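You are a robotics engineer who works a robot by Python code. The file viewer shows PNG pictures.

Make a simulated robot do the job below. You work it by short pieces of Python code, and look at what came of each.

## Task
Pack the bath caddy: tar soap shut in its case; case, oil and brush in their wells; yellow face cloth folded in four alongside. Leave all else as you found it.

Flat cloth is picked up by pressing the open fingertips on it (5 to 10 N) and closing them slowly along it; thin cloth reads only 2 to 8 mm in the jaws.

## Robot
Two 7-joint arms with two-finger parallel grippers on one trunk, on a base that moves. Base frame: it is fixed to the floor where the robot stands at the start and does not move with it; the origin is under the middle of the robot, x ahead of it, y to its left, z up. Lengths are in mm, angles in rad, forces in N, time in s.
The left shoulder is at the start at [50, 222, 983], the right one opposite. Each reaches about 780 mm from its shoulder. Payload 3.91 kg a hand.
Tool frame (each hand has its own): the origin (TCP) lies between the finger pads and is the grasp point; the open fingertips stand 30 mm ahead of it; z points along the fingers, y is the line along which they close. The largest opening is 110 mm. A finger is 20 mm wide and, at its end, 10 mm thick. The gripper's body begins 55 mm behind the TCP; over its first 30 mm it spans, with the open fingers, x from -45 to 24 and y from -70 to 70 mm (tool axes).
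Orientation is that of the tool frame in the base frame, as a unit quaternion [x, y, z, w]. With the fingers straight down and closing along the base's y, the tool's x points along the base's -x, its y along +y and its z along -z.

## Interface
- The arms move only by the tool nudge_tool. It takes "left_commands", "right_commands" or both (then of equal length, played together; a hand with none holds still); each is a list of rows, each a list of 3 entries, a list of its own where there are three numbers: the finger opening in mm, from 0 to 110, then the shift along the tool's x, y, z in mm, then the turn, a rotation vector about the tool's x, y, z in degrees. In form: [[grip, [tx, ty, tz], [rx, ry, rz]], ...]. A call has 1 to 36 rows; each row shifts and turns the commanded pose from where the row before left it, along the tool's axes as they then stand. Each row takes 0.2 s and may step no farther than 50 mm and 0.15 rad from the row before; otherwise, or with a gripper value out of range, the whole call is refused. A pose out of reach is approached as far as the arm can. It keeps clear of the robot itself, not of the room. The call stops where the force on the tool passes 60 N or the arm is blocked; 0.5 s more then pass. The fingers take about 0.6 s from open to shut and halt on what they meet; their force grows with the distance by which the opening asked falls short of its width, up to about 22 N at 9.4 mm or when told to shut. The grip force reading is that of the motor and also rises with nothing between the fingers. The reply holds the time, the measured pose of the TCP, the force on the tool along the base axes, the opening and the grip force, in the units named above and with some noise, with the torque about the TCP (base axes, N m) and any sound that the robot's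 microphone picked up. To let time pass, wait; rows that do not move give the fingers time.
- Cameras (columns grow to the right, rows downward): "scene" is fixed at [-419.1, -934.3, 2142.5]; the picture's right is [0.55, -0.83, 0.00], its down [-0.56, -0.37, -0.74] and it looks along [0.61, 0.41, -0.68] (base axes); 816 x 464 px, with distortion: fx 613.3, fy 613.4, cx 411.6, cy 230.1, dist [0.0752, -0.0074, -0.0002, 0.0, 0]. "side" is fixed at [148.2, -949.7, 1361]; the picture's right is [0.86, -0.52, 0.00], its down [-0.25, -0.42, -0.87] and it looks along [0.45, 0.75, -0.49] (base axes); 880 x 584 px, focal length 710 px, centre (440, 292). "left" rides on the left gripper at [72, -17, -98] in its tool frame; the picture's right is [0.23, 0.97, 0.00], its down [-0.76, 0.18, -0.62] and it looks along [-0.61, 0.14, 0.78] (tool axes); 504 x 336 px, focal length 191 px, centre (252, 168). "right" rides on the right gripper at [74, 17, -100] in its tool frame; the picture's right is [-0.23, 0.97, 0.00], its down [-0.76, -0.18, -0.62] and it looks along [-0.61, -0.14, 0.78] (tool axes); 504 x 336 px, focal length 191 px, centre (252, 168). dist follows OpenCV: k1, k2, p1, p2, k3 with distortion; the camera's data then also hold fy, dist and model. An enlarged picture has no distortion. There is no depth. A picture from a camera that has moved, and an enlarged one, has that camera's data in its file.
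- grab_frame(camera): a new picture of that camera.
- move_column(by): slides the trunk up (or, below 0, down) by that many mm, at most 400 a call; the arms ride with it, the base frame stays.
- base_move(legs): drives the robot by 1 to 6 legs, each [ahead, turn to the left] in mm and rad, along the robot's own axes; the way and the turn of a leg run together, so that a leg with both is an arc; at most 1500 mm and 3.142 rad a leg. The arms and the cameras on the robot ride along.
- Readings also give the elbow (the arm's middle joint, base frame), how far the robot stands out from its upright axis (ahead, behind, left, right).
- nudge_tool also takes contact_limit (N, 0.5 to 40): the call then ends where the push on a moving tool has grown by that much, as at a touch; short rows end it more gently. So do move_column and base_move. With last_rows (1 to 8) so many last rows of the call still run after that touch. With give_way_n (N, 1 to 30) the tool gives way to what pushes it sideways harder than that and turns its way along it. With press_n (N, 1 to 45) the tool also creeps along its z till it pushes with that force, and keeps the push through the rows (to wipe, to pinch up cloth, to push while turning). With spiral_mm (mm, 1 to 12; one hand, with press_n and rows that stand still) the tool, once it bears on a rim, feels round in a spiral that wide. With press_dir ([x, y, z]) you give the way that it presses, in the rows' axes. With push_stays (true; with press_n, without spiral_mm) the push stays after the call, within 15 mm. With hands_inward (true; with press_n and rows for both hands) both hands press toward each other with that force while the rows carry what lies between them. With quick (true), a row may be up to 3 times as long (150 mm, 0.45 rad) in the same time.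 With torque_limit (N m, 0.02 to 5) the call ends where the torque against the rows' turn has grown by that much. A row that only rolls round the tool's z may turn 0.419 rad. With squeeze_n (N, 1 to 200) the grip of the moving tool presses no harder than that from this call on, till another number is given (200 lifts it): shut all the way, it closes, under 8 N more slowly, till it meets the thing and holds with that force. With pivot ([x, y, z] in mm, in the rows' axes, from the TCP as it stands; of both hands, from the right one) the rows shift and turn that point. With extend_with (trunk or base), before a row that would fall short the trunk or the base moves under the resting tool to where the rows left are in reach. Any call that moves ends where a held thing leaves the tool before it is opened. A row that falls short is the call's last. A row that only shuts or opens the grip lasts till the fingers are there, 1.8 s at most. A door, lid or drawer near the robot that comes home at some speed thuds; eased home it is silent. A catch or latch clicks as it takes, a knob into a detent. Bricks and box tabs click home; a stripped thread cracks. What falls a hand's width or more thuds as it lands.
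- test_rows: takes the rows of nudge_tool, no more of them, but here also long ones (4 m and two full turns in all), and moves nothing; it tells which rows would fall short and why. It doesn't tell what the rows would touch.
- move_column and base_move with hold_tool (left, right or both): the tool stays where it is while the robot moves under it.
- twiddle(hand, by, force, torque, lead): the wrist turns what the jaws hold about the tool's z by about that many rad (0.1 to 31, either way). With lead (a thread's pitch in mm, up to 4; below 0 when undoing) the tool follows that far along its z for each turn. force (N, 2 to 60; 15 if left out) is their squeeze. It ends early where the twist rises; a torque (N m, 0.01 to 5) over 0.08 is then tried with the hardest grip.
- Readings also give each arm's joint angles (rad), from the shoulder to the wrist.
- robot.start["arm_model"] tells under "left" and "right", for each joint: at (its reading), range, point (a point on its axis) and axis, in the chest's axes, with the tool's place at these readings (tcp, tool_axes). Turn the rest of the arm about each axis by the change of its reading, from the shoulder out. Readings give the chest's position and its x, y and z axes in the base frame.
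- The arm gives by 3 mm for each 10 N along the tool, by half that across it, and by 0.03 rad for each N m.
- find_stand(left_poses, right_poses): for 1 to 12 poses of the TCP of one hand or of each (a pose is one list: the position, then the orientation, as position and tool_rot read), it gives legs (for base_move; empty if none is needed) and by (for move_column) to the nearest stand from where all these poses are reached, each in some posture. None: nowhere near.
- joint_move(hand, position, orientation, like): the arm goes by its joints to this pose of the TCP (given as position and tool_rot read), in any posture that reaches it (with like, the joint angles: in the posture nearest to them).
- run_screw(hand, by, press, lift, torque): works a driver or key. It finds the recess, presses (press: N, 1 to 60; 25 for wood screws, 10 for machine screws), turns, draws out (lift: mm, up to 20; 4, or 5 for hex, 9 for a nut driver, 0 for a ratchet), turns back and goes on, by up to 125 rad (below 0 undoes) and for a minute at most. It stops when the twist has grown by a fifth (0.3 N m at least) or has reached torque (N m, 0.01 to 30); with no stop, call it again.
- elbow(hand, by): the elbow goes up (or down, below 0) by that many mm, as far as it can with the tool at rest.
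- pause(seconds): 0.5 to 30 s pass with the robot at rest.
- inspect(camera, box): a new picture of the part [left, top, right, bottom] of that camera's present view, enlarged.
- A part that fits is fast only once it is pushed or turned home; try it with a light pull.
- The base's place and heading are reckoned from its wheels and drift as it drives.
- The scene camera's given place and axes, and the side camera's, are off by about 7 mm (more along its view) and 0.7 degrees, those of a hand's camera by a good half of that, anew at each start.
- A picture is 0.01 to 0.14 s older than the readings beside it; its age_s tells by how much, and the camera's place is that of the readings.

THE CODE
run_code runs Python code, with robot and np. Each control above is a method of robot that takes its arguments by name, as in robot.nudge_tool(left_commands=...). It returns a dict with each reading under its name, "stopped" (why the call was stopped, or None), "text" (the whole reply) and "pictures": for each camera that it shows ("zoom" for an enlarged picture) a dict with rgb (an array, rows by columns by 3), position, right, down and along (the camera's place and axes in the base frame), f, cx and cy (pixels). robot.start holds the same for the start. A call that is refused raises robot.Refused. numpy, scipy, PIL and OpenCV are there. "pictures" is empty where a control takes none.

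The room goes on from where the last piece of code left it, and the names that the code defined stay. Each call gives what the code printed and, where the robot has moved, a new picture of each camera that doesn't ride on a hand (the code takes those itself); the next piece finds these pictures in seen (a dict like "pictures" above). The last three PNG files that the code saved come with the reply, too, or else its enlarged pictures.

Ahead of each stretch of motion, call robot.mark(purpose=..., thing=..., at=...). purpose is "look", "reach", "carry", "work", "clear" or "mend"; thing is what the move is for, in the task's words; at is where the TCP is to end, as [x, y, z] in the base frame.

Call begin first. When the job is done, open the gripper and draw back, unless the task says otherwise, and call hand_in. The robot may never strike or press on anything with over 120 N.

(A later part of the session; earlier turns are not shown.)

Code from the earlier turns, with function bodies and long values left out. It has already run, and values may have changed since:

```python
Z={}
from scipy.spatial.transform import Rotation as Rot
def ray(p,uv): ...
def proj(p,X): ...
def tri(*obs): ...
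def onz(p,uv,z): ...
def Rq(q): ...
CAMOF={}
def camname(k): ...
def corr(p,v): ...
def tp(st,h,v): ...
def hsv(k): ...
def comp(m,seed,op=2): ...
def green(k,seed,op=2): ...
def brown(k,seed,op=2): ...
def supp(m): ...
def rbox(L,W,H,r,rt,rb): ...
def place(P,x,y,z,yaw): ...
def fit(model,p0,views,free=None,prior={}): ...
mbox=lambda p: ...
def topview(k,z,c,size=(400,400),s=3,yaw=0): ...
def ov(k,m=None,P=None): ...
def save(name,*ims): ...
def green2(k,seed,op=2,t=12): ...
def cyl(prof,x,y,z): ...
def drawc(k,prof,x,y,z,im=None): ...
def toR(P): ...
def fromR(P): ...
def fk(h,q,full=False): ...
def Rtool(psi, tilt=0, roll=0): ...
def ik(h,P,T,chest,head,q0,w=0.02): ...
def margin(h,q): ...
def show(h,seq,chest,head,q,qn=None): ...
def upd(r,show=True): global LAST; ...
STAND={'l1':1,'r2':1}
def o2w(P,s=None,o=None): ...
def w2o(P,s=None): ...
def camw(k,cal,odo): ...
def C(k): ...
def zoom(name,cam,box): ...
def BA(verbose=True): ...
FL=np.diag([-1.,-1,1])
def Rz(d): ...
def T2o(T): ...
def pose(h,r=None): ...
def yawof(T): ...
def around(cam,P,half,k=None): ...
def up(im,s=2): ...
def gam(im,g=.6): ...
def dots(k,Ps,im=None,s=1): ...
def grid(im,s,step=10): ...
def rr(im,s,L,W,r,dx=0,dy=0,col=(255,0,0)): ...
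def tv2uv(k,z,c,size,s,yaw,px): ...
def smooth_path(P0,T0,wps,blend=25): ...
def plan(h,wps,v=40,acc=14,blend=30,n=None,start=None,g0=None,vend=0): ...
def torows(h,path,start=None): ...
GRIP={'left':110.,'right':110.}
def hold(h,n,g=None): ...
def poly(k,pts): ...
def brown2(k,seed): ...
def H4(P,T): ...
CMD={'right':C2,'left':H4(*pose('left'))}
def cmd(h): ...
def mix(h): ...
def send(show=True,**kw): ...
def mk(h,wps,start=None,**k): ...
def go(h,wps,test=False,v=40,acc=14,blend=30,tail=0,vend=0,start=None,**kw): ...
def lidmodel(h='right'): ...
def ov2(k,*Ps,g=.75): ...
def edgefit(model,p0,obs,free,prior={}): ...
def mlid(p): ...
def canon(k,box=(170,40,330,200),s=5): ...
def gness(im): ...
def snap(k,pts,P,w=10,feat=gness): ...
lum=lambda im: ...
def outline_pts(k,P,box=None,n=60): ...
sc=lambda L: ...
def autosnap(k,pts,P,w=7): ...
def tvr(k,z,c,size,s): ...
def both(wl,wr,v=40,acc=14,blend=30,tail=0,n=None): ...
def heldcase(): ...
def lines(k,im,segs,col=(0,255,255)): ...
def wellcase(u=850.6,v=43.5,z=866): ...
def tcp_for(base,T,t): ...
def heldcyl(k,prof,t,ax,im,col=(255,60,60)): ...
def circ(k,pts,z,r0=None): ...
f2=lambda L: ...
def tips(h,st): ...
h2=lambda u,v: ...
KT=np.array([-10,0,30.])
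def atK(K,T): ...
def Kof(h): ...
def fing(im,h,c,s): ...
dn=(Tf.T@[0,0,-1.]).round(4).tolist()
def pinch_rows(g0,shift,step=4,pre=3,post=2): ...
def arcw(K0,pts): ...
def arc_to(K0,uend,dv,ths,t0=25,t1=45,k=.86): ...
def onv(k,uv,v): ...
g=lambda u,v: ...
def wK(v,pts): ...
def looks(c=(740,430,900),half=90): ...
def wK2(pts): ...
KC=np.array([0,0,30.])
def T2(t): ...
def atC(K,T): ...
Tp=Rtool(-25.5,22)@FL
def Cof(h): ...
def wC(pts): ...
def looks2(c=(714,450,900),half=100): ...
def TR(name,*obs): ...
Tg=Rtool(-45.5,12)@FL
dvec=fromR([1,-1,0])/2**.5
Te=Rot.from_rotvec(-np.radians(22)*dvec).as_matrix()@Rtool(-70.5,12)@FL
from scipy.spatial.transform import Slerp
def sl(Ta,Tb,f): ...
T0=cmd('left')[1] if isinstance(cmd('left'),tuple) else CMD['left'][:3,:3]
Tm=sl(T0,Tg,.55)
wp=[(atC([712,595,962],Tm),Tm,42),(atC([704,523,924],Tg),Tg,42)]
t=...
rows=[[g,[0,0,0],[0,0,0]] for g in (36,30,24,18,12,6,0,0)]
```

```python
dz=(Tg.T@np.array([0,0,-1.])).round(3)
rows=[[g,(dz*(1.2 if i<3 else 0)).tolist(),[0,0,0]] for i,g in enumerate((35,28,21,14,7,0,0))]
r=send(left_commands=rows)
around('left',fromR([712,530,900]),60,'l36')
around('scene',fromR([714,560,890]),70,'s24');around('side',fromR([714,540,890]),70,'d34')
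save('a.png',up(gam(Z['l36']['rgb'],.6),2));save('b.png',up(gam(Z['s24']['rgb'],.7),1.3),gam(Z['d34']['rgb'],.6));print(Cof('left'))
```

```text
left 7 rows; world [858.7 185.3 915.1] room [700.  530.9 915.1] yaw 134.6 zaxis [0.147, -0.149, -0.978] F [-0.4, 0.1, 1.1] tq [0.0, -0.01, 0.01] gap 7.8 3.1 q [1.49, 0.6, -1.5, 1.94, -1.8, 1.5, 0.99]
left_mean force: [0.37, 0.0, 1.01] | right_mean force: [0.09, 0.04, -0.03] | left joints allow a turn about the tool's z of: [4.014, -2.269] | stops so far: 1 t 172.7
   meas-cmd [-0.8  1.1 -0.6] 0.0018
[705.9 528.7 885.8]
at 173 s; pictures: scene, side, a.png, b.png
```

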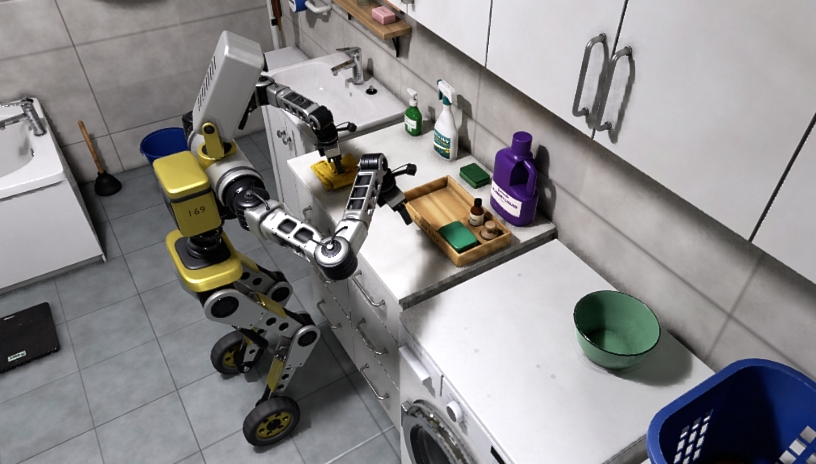

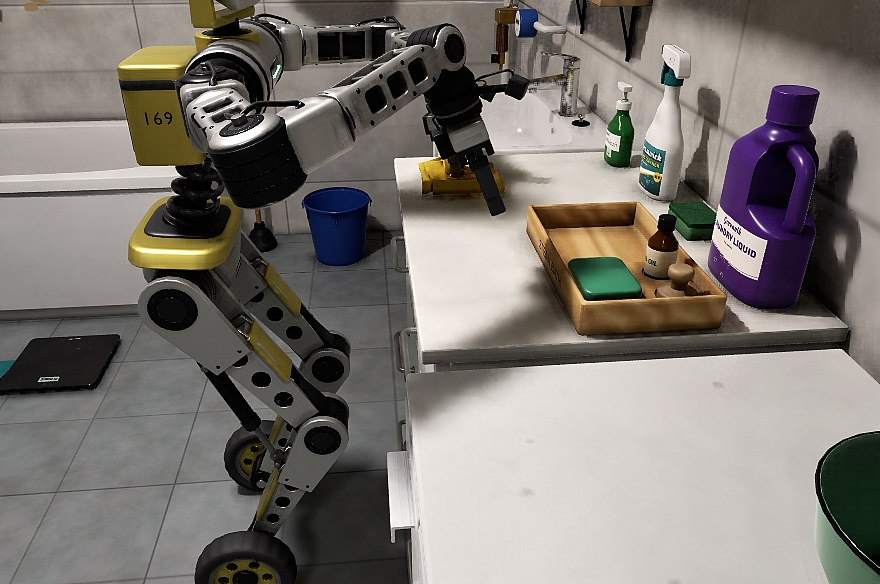

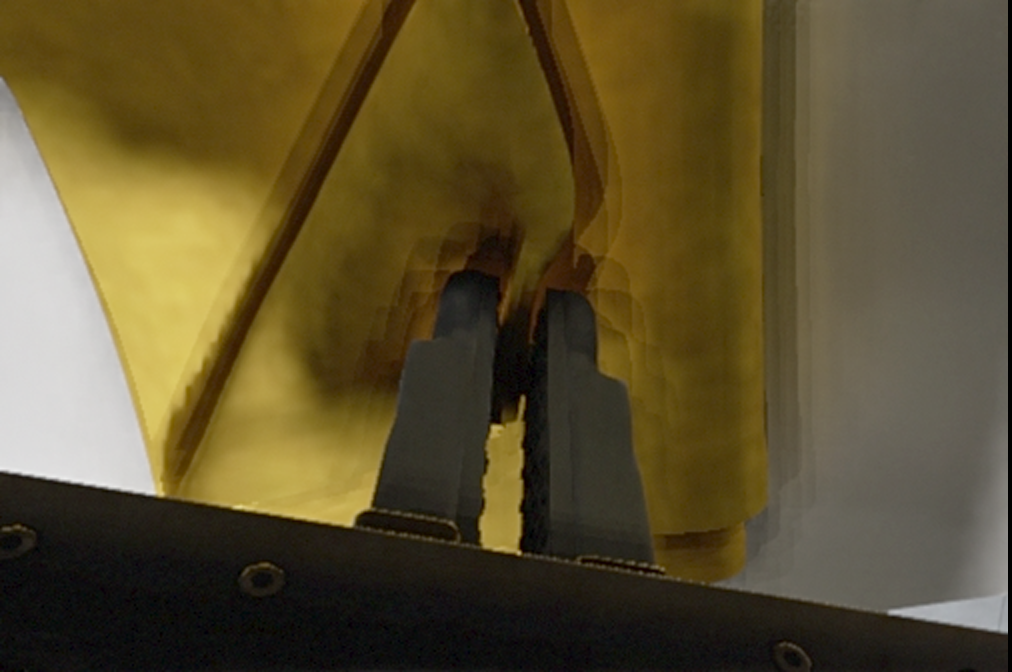

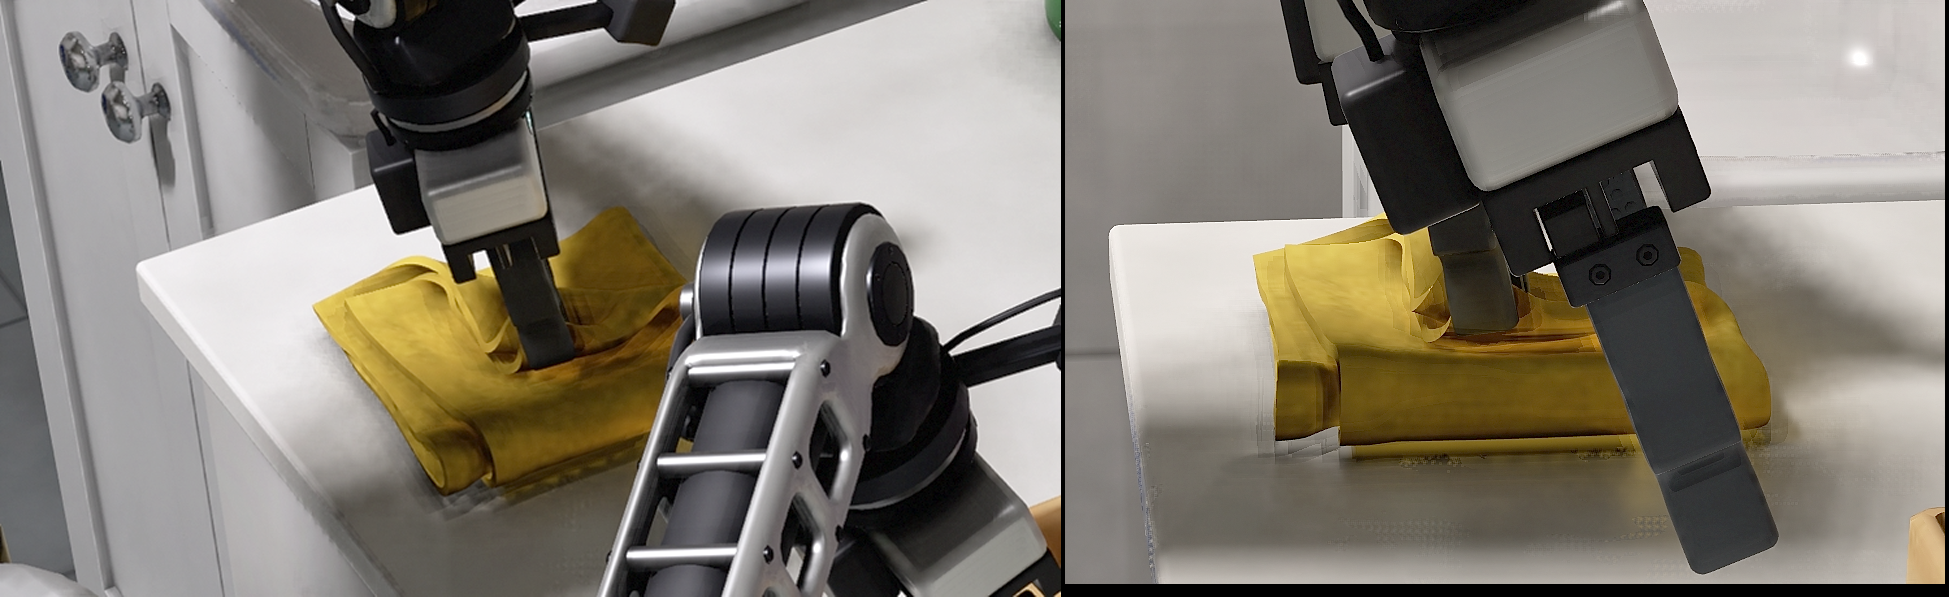

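```python
T1=sl(Tg,Te,.2);T2_=sl(Tg,Te,.45)
GRIP['left']=0.0
wp=[(atC([712,536,910],T1),T1,0),(atC([728,556,925],T2_),T2_,0)]
rows=hold('left',1,0)+mk('left',wp,v=14,acc=6,blend=12)
r=send(left_commands=rows)
def lookL(c=(730,560,900)):
    Z['l35']=robot.grab_frame(camera='left')['pictures']['left'];STAND['l35']=2;CAMOF['l35']='left'
    Z['r35']=robot.grab_frame(camera='right')['pictures']['right'];STAND['r35']=2;CAMOF['r35']='right'
    around('scene',fromR([714,560,890]),70,'s24');around('side',fromR([714,540,890]),70,'d34')
    save('a.png',up(gam(Z['l35']['rgb'],.6),1.8),up(gam(Z['r35']['rgb'],.7),1.4));save('b.png',up(gam(Z['s24']['rgb'],.7),1.3),gam(Z['d34']['rgb'],.6));print(Cof('left'))
lookL()
```

```text
left 9 rows; world [896.2 202.4 953.3] room [726.7 562.2 953.3] yaw 123.2 zaxis [-0.035, -0.255, -0.966] F [-0.2, 0.4, 0.2] tq [0.0, -0.05, 0.05] gap 4.9 21.1 q [1.49, 0.72, -1.37, 1.8, -1.54, 1.48, 0.54]
left joints allow a turn about the tool's z of: [3.491, -2.443] | stops so far: 1 t 174.8
   meas-cmd [ 0.3 -1.3 -0.7] 0.0069
[729.  554.8 924.3]
at 175 s; pictures: scene, side, a.png, b.png
```

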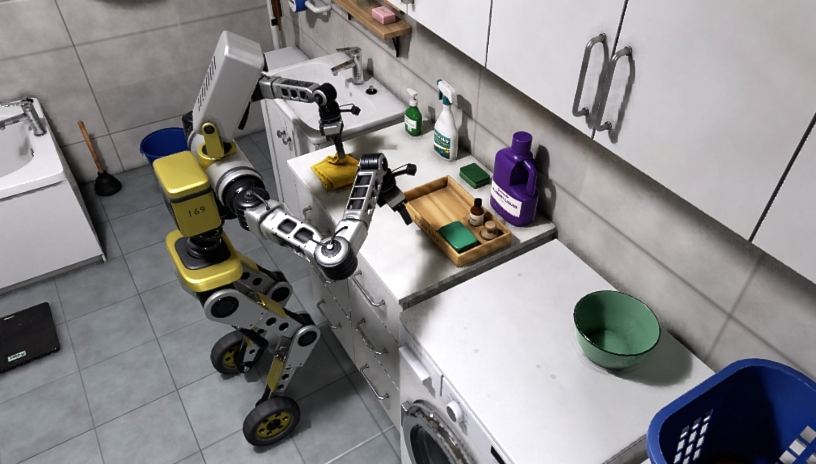

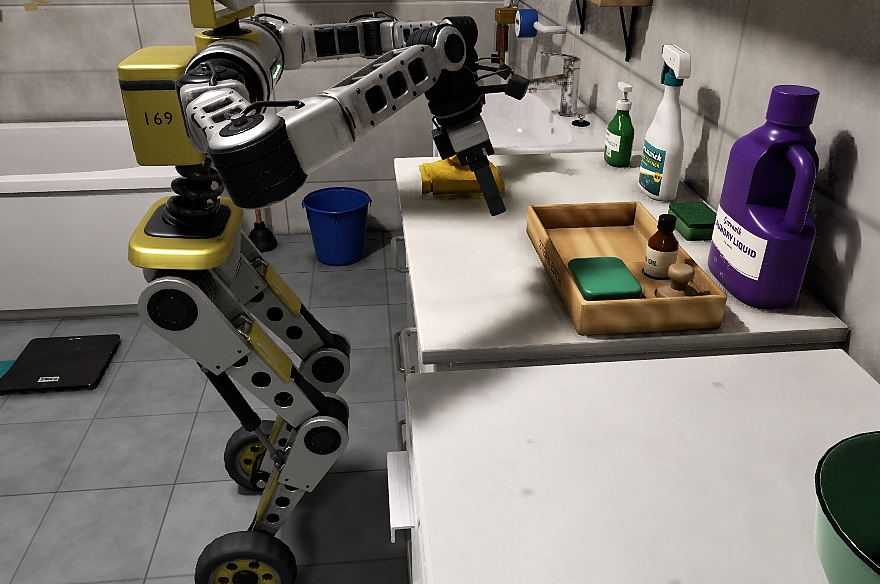

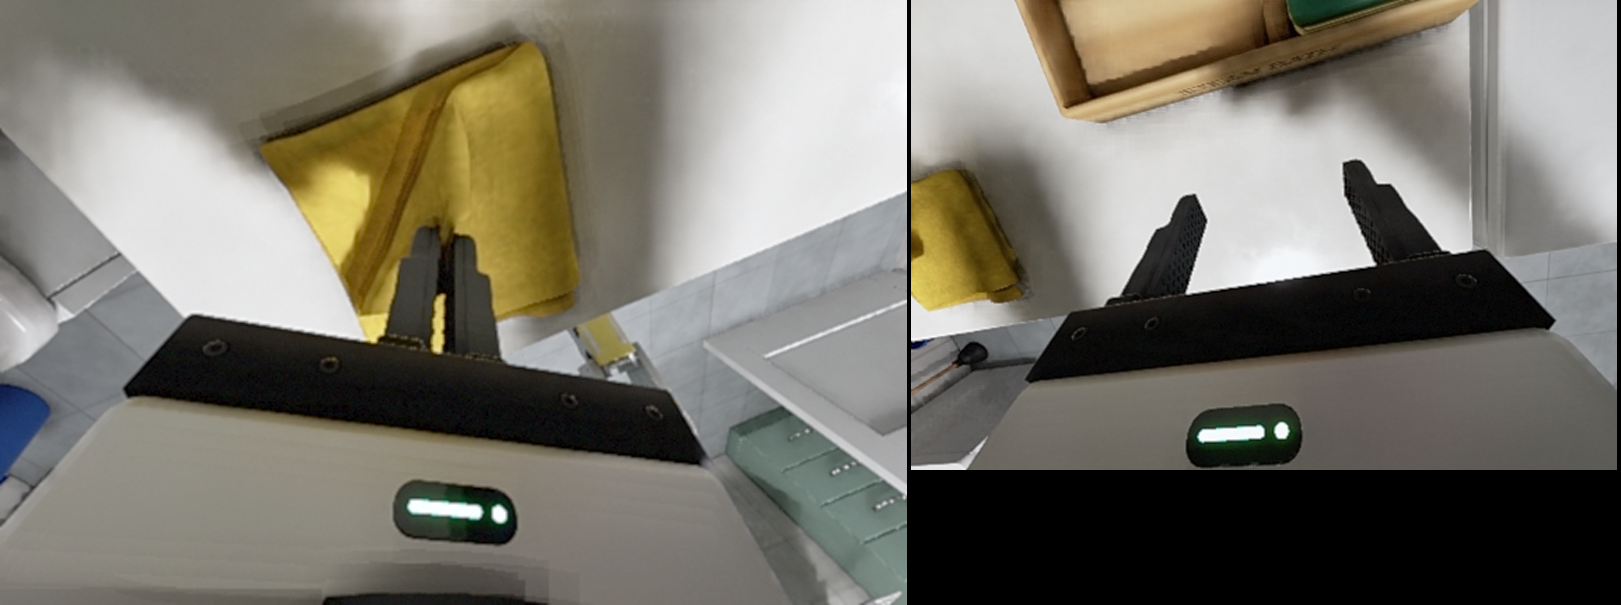

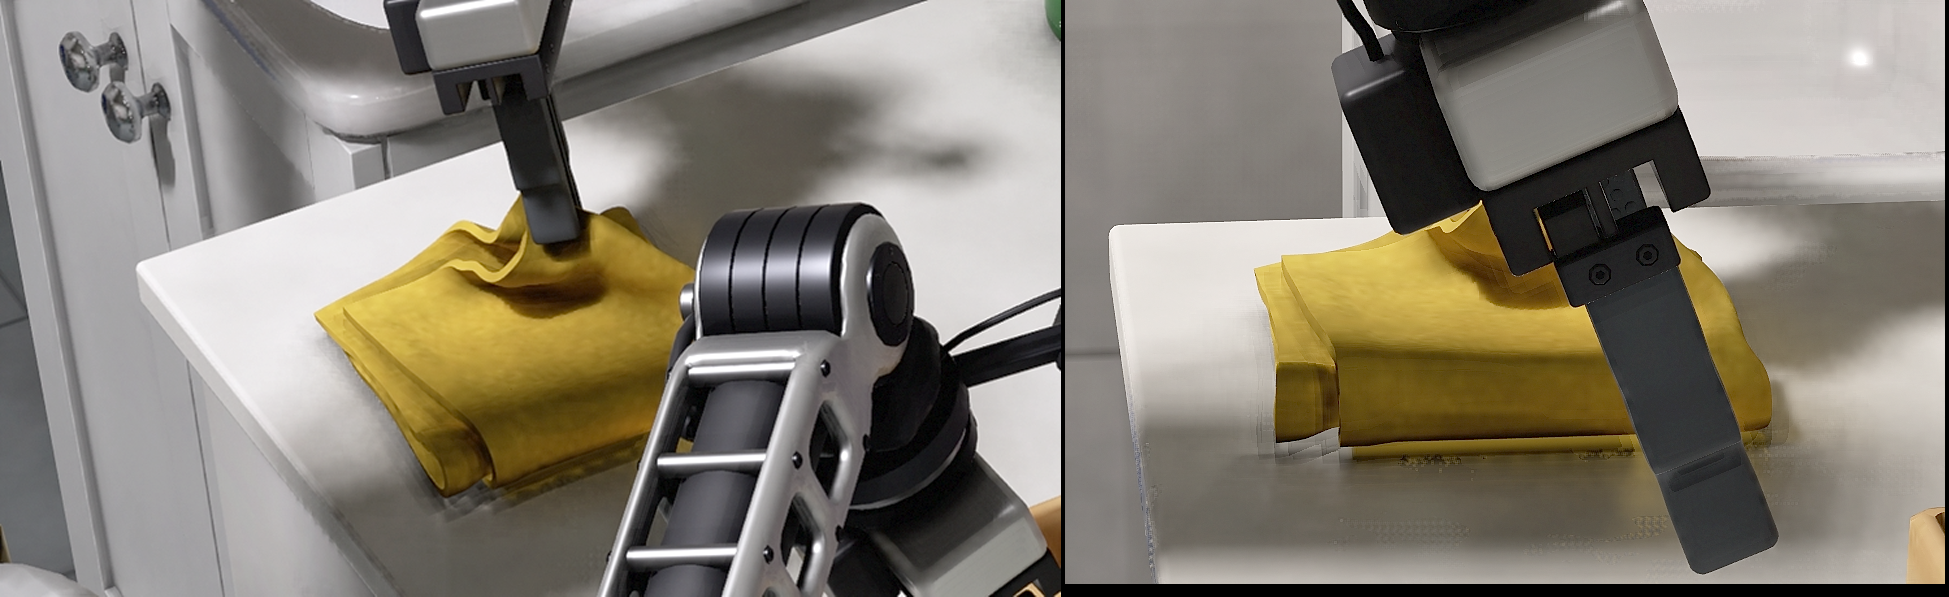

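```python
Te=Rot.from_rotvec(-np.radians(36)*dvec).as_matrix()@Rtool(-70.5,12)@FL
Ta=sl(T2_,Te,.5)
wp=[(atC([754,583,923],Ta),Ta,0),(atC([774,603,903],Te),Te,0)]
rows=go('left',wp,test=True,v=16,acc=6,blend=14)
robot.mark(purpose='mend',thing='turn back the dog-eared corner of the yellow face cloth',at=w2o(atC([774,603,903],Te)).tolist())
r=send(left_commands=rows)
lookL()
```

```text
12 every row is in reach
left 12 rows; world [970.  230.9 925.8] room [781.5 619.2 925.8] yaw 108.9 zaxis [-0.47, -0.396, -0.789] F [-0.8, -0.3, -0.8] tq [0.03, -0.01, 0.01] gap 4.9 21.5 q [1.34, 0.65, -1.24, 1.16, -1.15, 1.63, -0.22]
left joints allow a turn about the tool's z of: [2.793, -3.316] | stops so far: 1 t 177.5
   meas-cmd [-0.5 -0.2 -0.9] 0.008
[773.8 602.5 902.1]
at 178 s; pictures: scene, side, a.png, b.png
```

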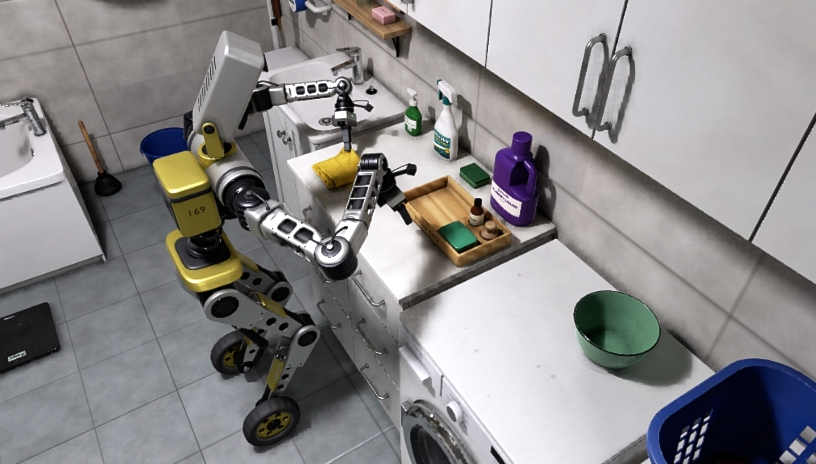

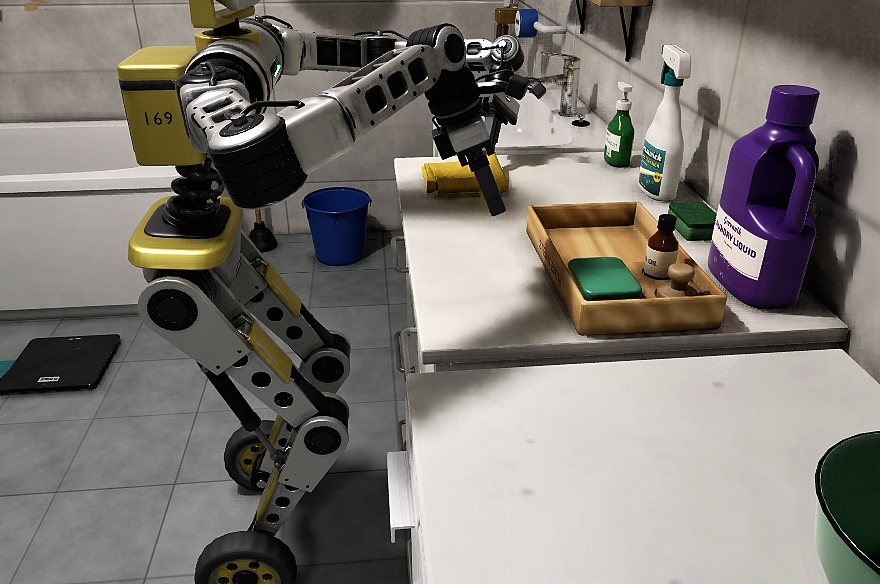

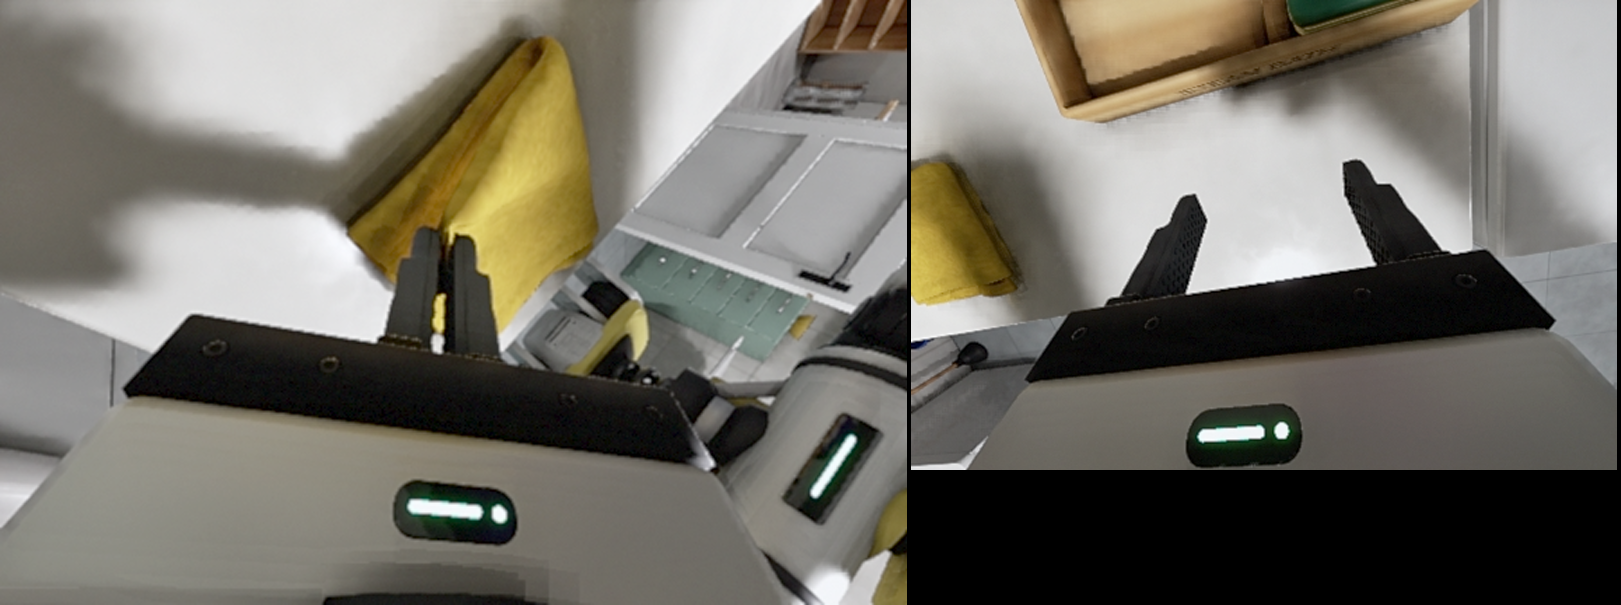

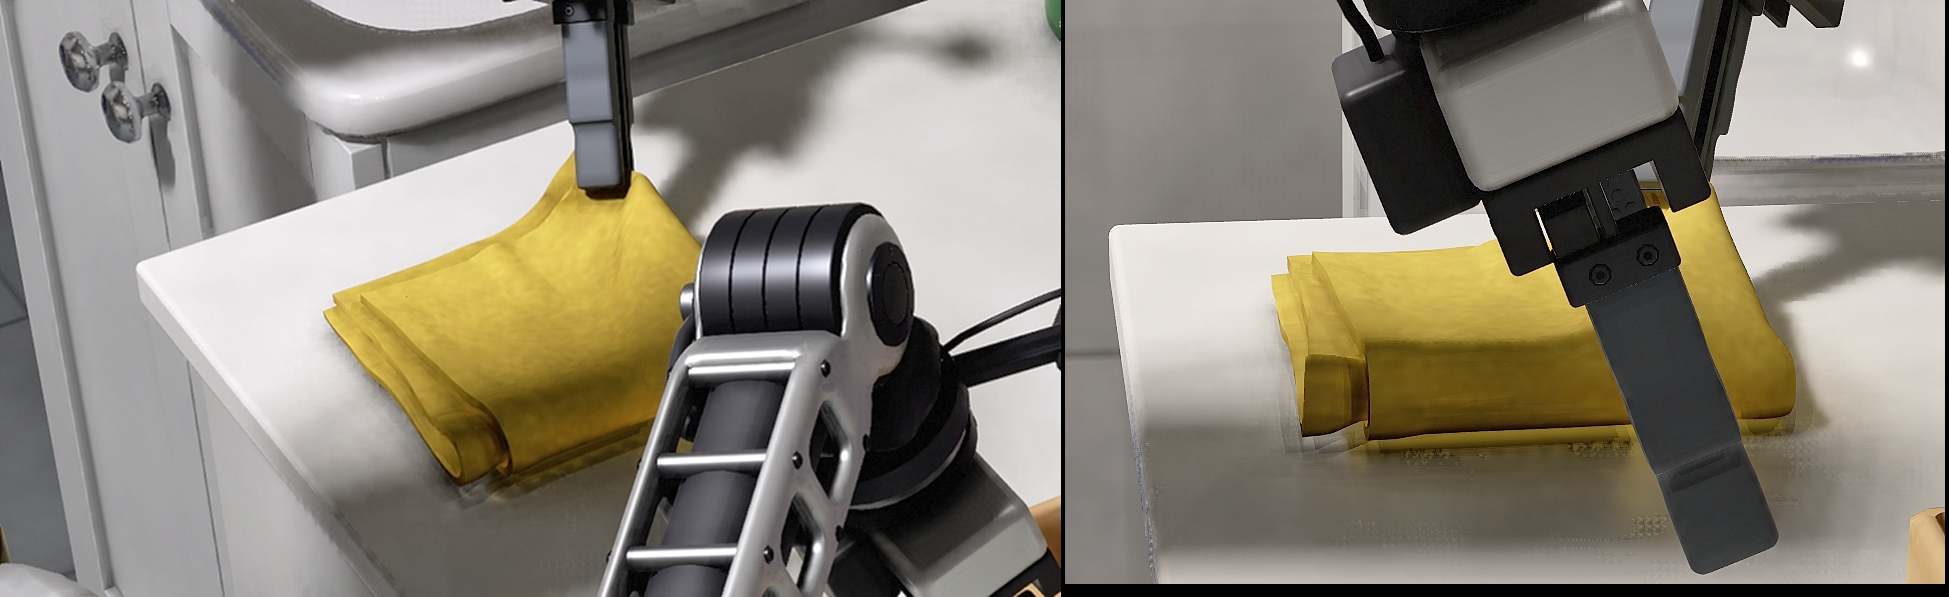

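```python
Tpk=sl(Te,Rtool(-60,30)@FL,.5)
C0=Cof('left');zr=toR(Te[:,2]*100)/100
GRIP['left']=22.0
wp=[(atC(C0-zr*55,Te),Te,40),(atC([760,750,1010],Tpk),Tpk,60)]
robot.mark(purpose='clear',thing='yellow face cloth',at=w2o(wp[-1][0]).tolist())
rows=[[14,[0,0,0],[0,0,0]],[22,[0,0,0],[0,0,0]]]+mk('left',wp,v=34,acc=9,blend=25)
print(robot.test_rows(left_commands=rows)['text'])
r=send(left_commands=rows)
lookL()
```

```text
every row is in reach
left 12 rows; world [1009.4  371.2 1035.2] room [ 758.   763.  1035.2] yaw 113.3 zaxis [-0.12, -0.437, -0.891] F [0.4, -0.1, -0.9] tq [0.0, 0.0, 0.0] gap 60.0 0.1 q [1.52, 1.07, -1.17, 1.44, -1.24, 1.67, -0.23]
left joints allow a turn about the tool's z of: [2.793, -3.316] | stops so far: 1 t 181.3
   meas-cmd [ 0.1 -0.5 -1.5] 0.0039
[ 760.3  749.6 1008.5]
at 181 s; pictures: scene, side, a.png, b.png
```

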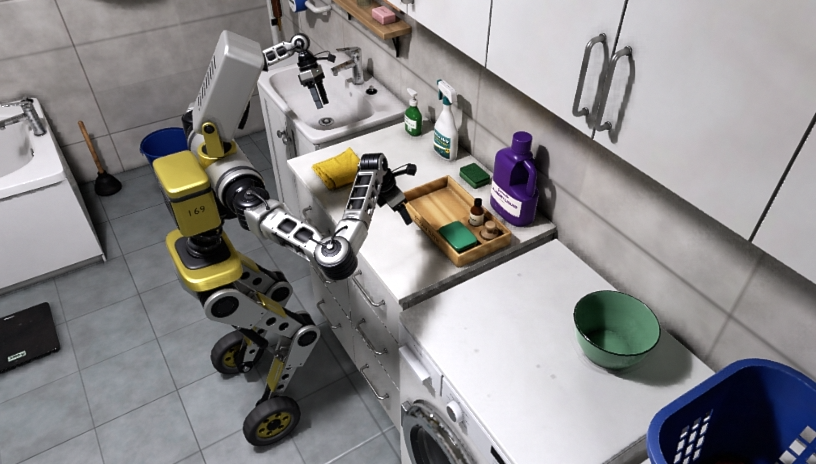

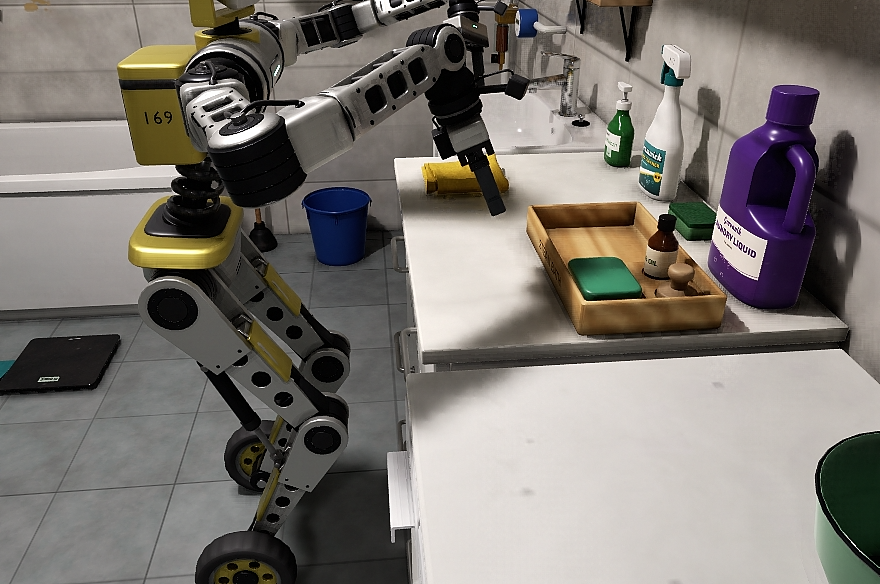

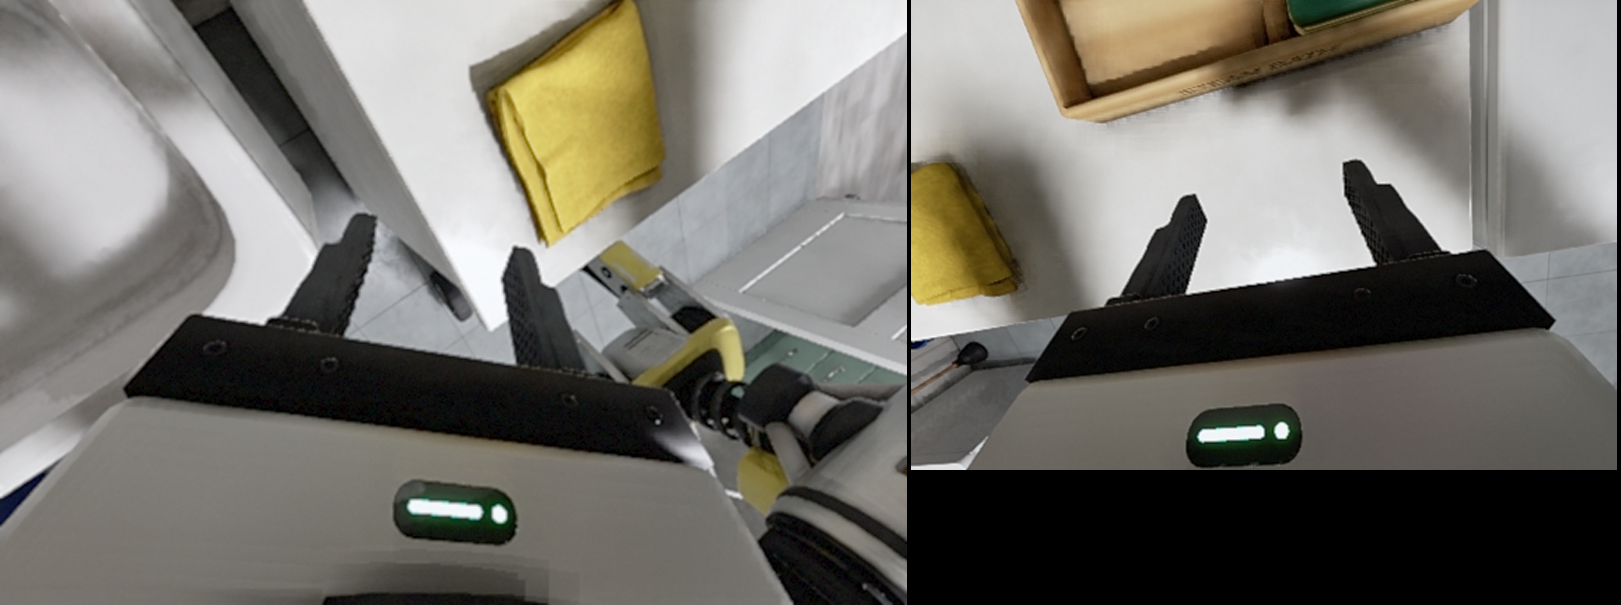

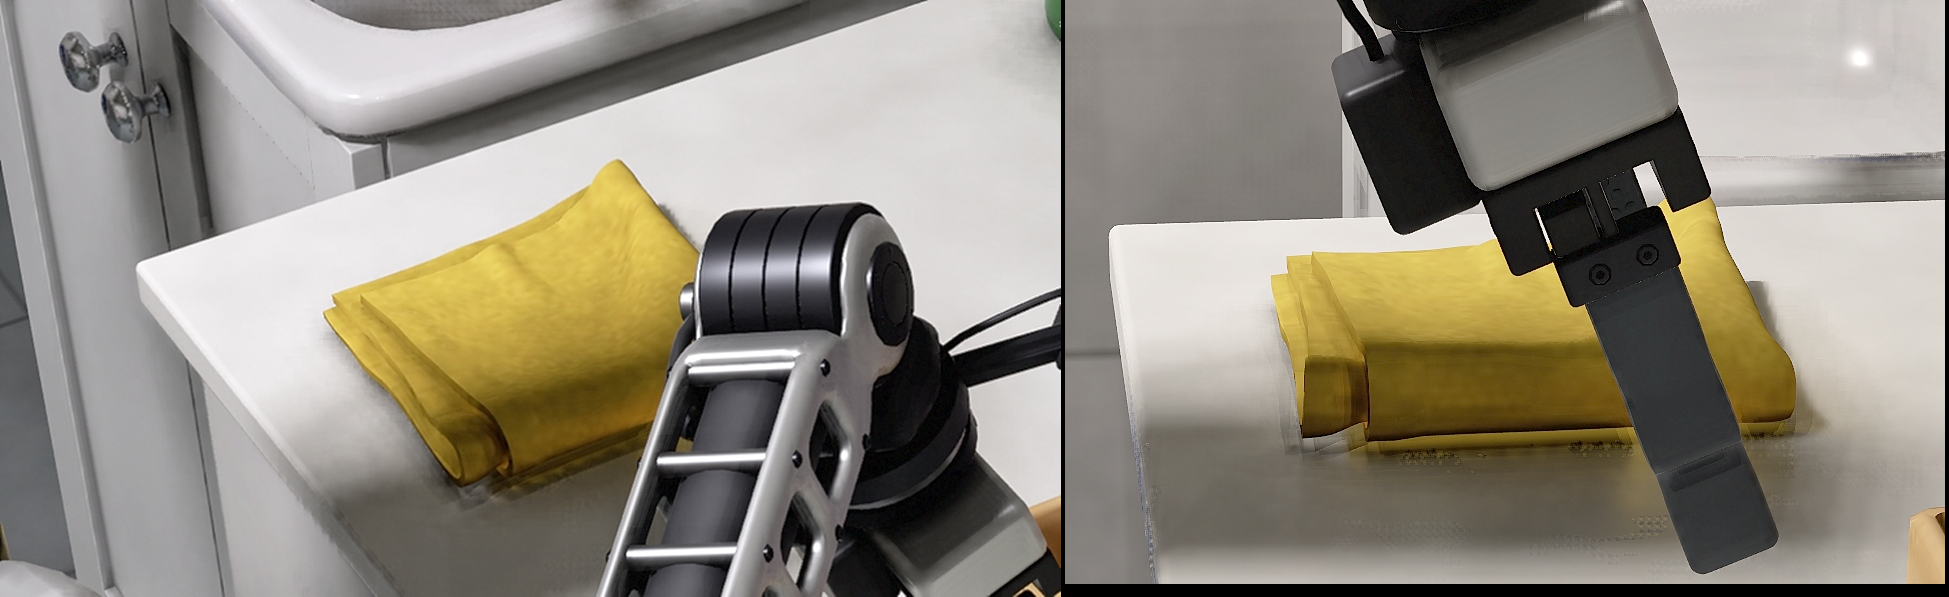

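```python
around('left',fromR([722,560,875]),110,'l37')
save('a.png',up(gam(Z['l37']['rgb'],.8),2),grid(gam(tvr('l35',868,(722,560),(220,220),3),.8),3,10))
TR('near-left corner low',('s24',324,313,1.3),('d34',1272-1065,277,1))
TR('near-right bend',('s24',458,485,1.3),('d34',1303-1065,437,1))
TR('outer bend',('s24',508,473,1.3),('d34',1369-1065,440,1))
TR('far-left top',('s24',617,160,1.3),('l35',505,88,1.8))
TR('far-right',('d34',1795-1065,385,1),('r35',945-911,162,1.4))
around('side',fromR([896,170,880]),130,'d38');around('scene',fromR([896,170,880]),130,'s38')
save('b.png',gam(Z['d38']['rgb'],.8),gam(Z['s38']['rgb'],.8))
```

```text
near-left corner low [642.8 626.4 867.9] [0.2, 0.2]
near-right bend [642.4 491.1 860.6] [0.1, 0.1]
outer bend [663.8 486.4 860.9] [0.5, 0.5]
far-left top [794.4 629.6 893.7] [0.1, 0.1]
far-right [799.1 467.5 881.1] [0.9, 0.9]
at 181 s; pictures: a.png, b.png
```

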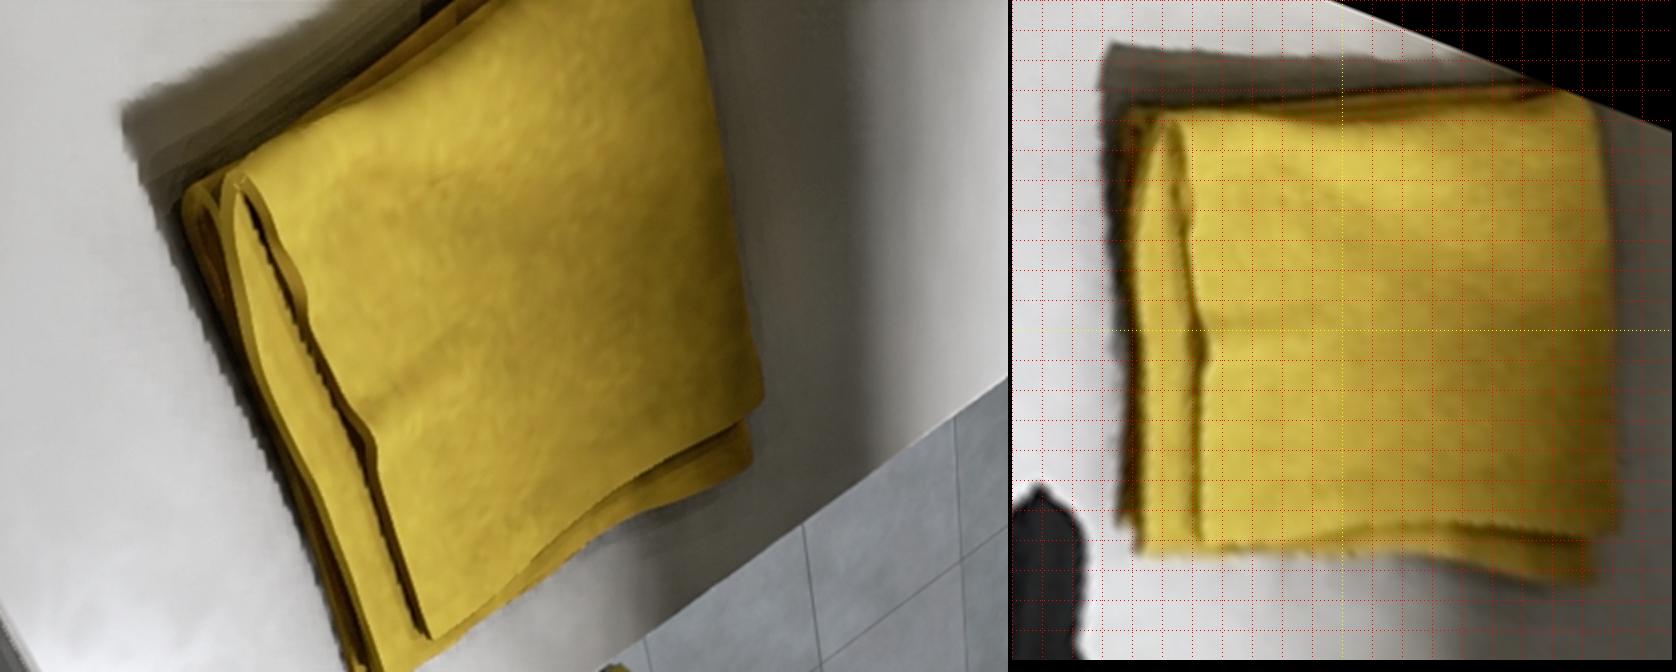

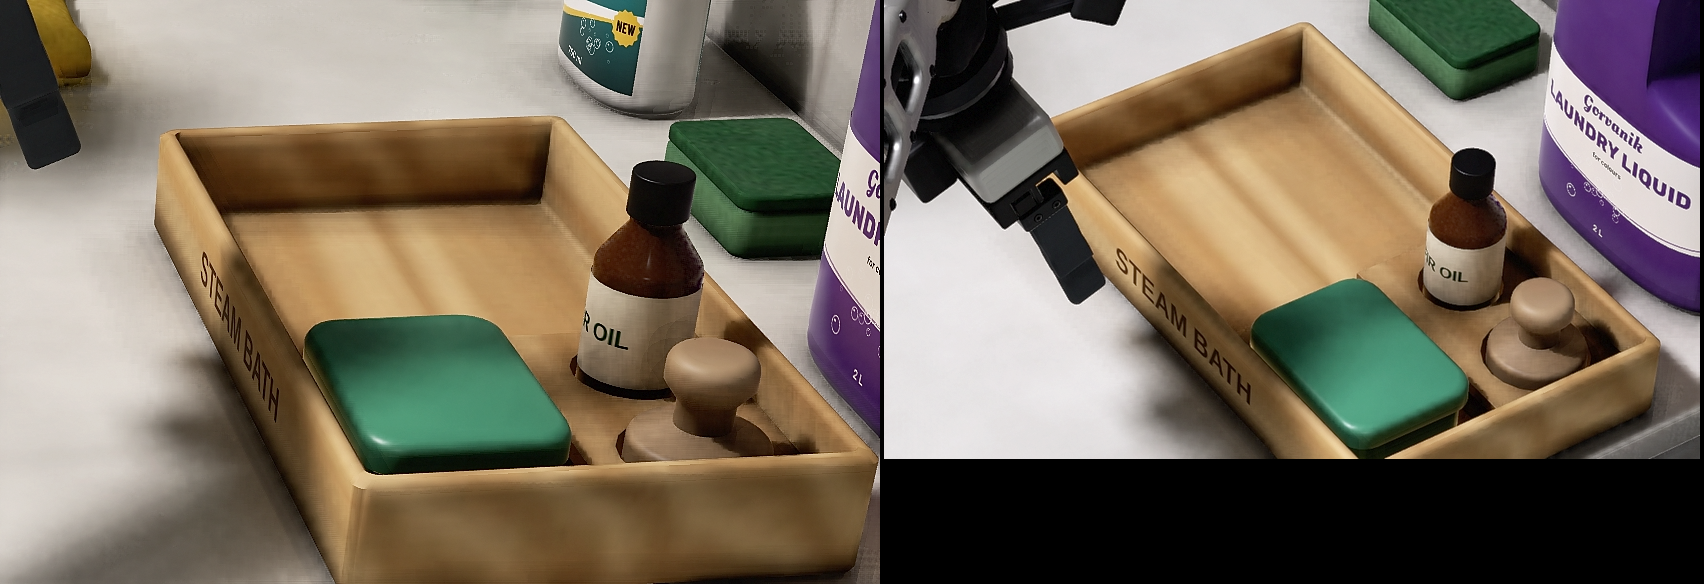

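```python
print(dn, toR(Tp@np.array(dn)*100))
wp=wK2([(716,520,975,22,80),(720,553,935,22,80),(720,553,888,22,80)])
rows=go('right',wp,test=True,v=44,acc=12,blend=35)
test=wp+wK2([(720,553,990,22,80),(893,203,990,22,80),(893,203,880,22,80)])
print(robot.test_rows(right_commands=mk('right',test,v=48,acc=30)[:36])['text'])
robot.mark(purpose='reach',thing='yellow face cloth, folded in four',at=w2o(atK([720,553,872],Tp)).tolist())
r=send(right_commands=rows)
def lookR(c=(722,554,885),half=80):
    Z['l35']=robot.grab_frame(camera='left')['pictures']['left'];STAND['l35']=2;CAMOF['l35']='left'
    Z['r35']=robot.grab_frame(camera='right')['pictures']['right'];STAND['r35']=2;CAMOF['r35']='right'
    around('scene',fromR(c),half,'s24');around('side',fromR(c),half,'d34')
    save('a.png',up(gam(Z['l35']['rgb'],.7),1.6),up(gam(Z['r35']['rgb'],.6),1.8));save('b.png',gam(Z['s24']['rgb'],.7),gam(Z['d34']['rgb'],.6));print(Kof('right'))
lookR()
```

```text
[-0.3746, 0.0, 0.9272] [   0.   -0. -100.]
15 every row is in reach
every row is in reach
right 15 rows; world [885.2 199.6 919.1] room [717.9 555.1 919.1] yaw 154.4 zaxis [0.337, -0.158, -0.928] F [0.2, -0.4, -0.8] tq [0.0, -0.01, 0.01] gap 79.2 0.1 q [1.56, -0.08, -1.59, 1.46, -1.96, 1.55, 1.56]
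right joints allow a turn about the tool's z of: [1.92, -4.538] | stops so far: 1 t 184.6
   meas-cmd [ 0.8  1.9 -0.5] 0.0051
[719.8 555.2 887.5]
at 185 s; pictures: scene, side, a.png, b.png
```

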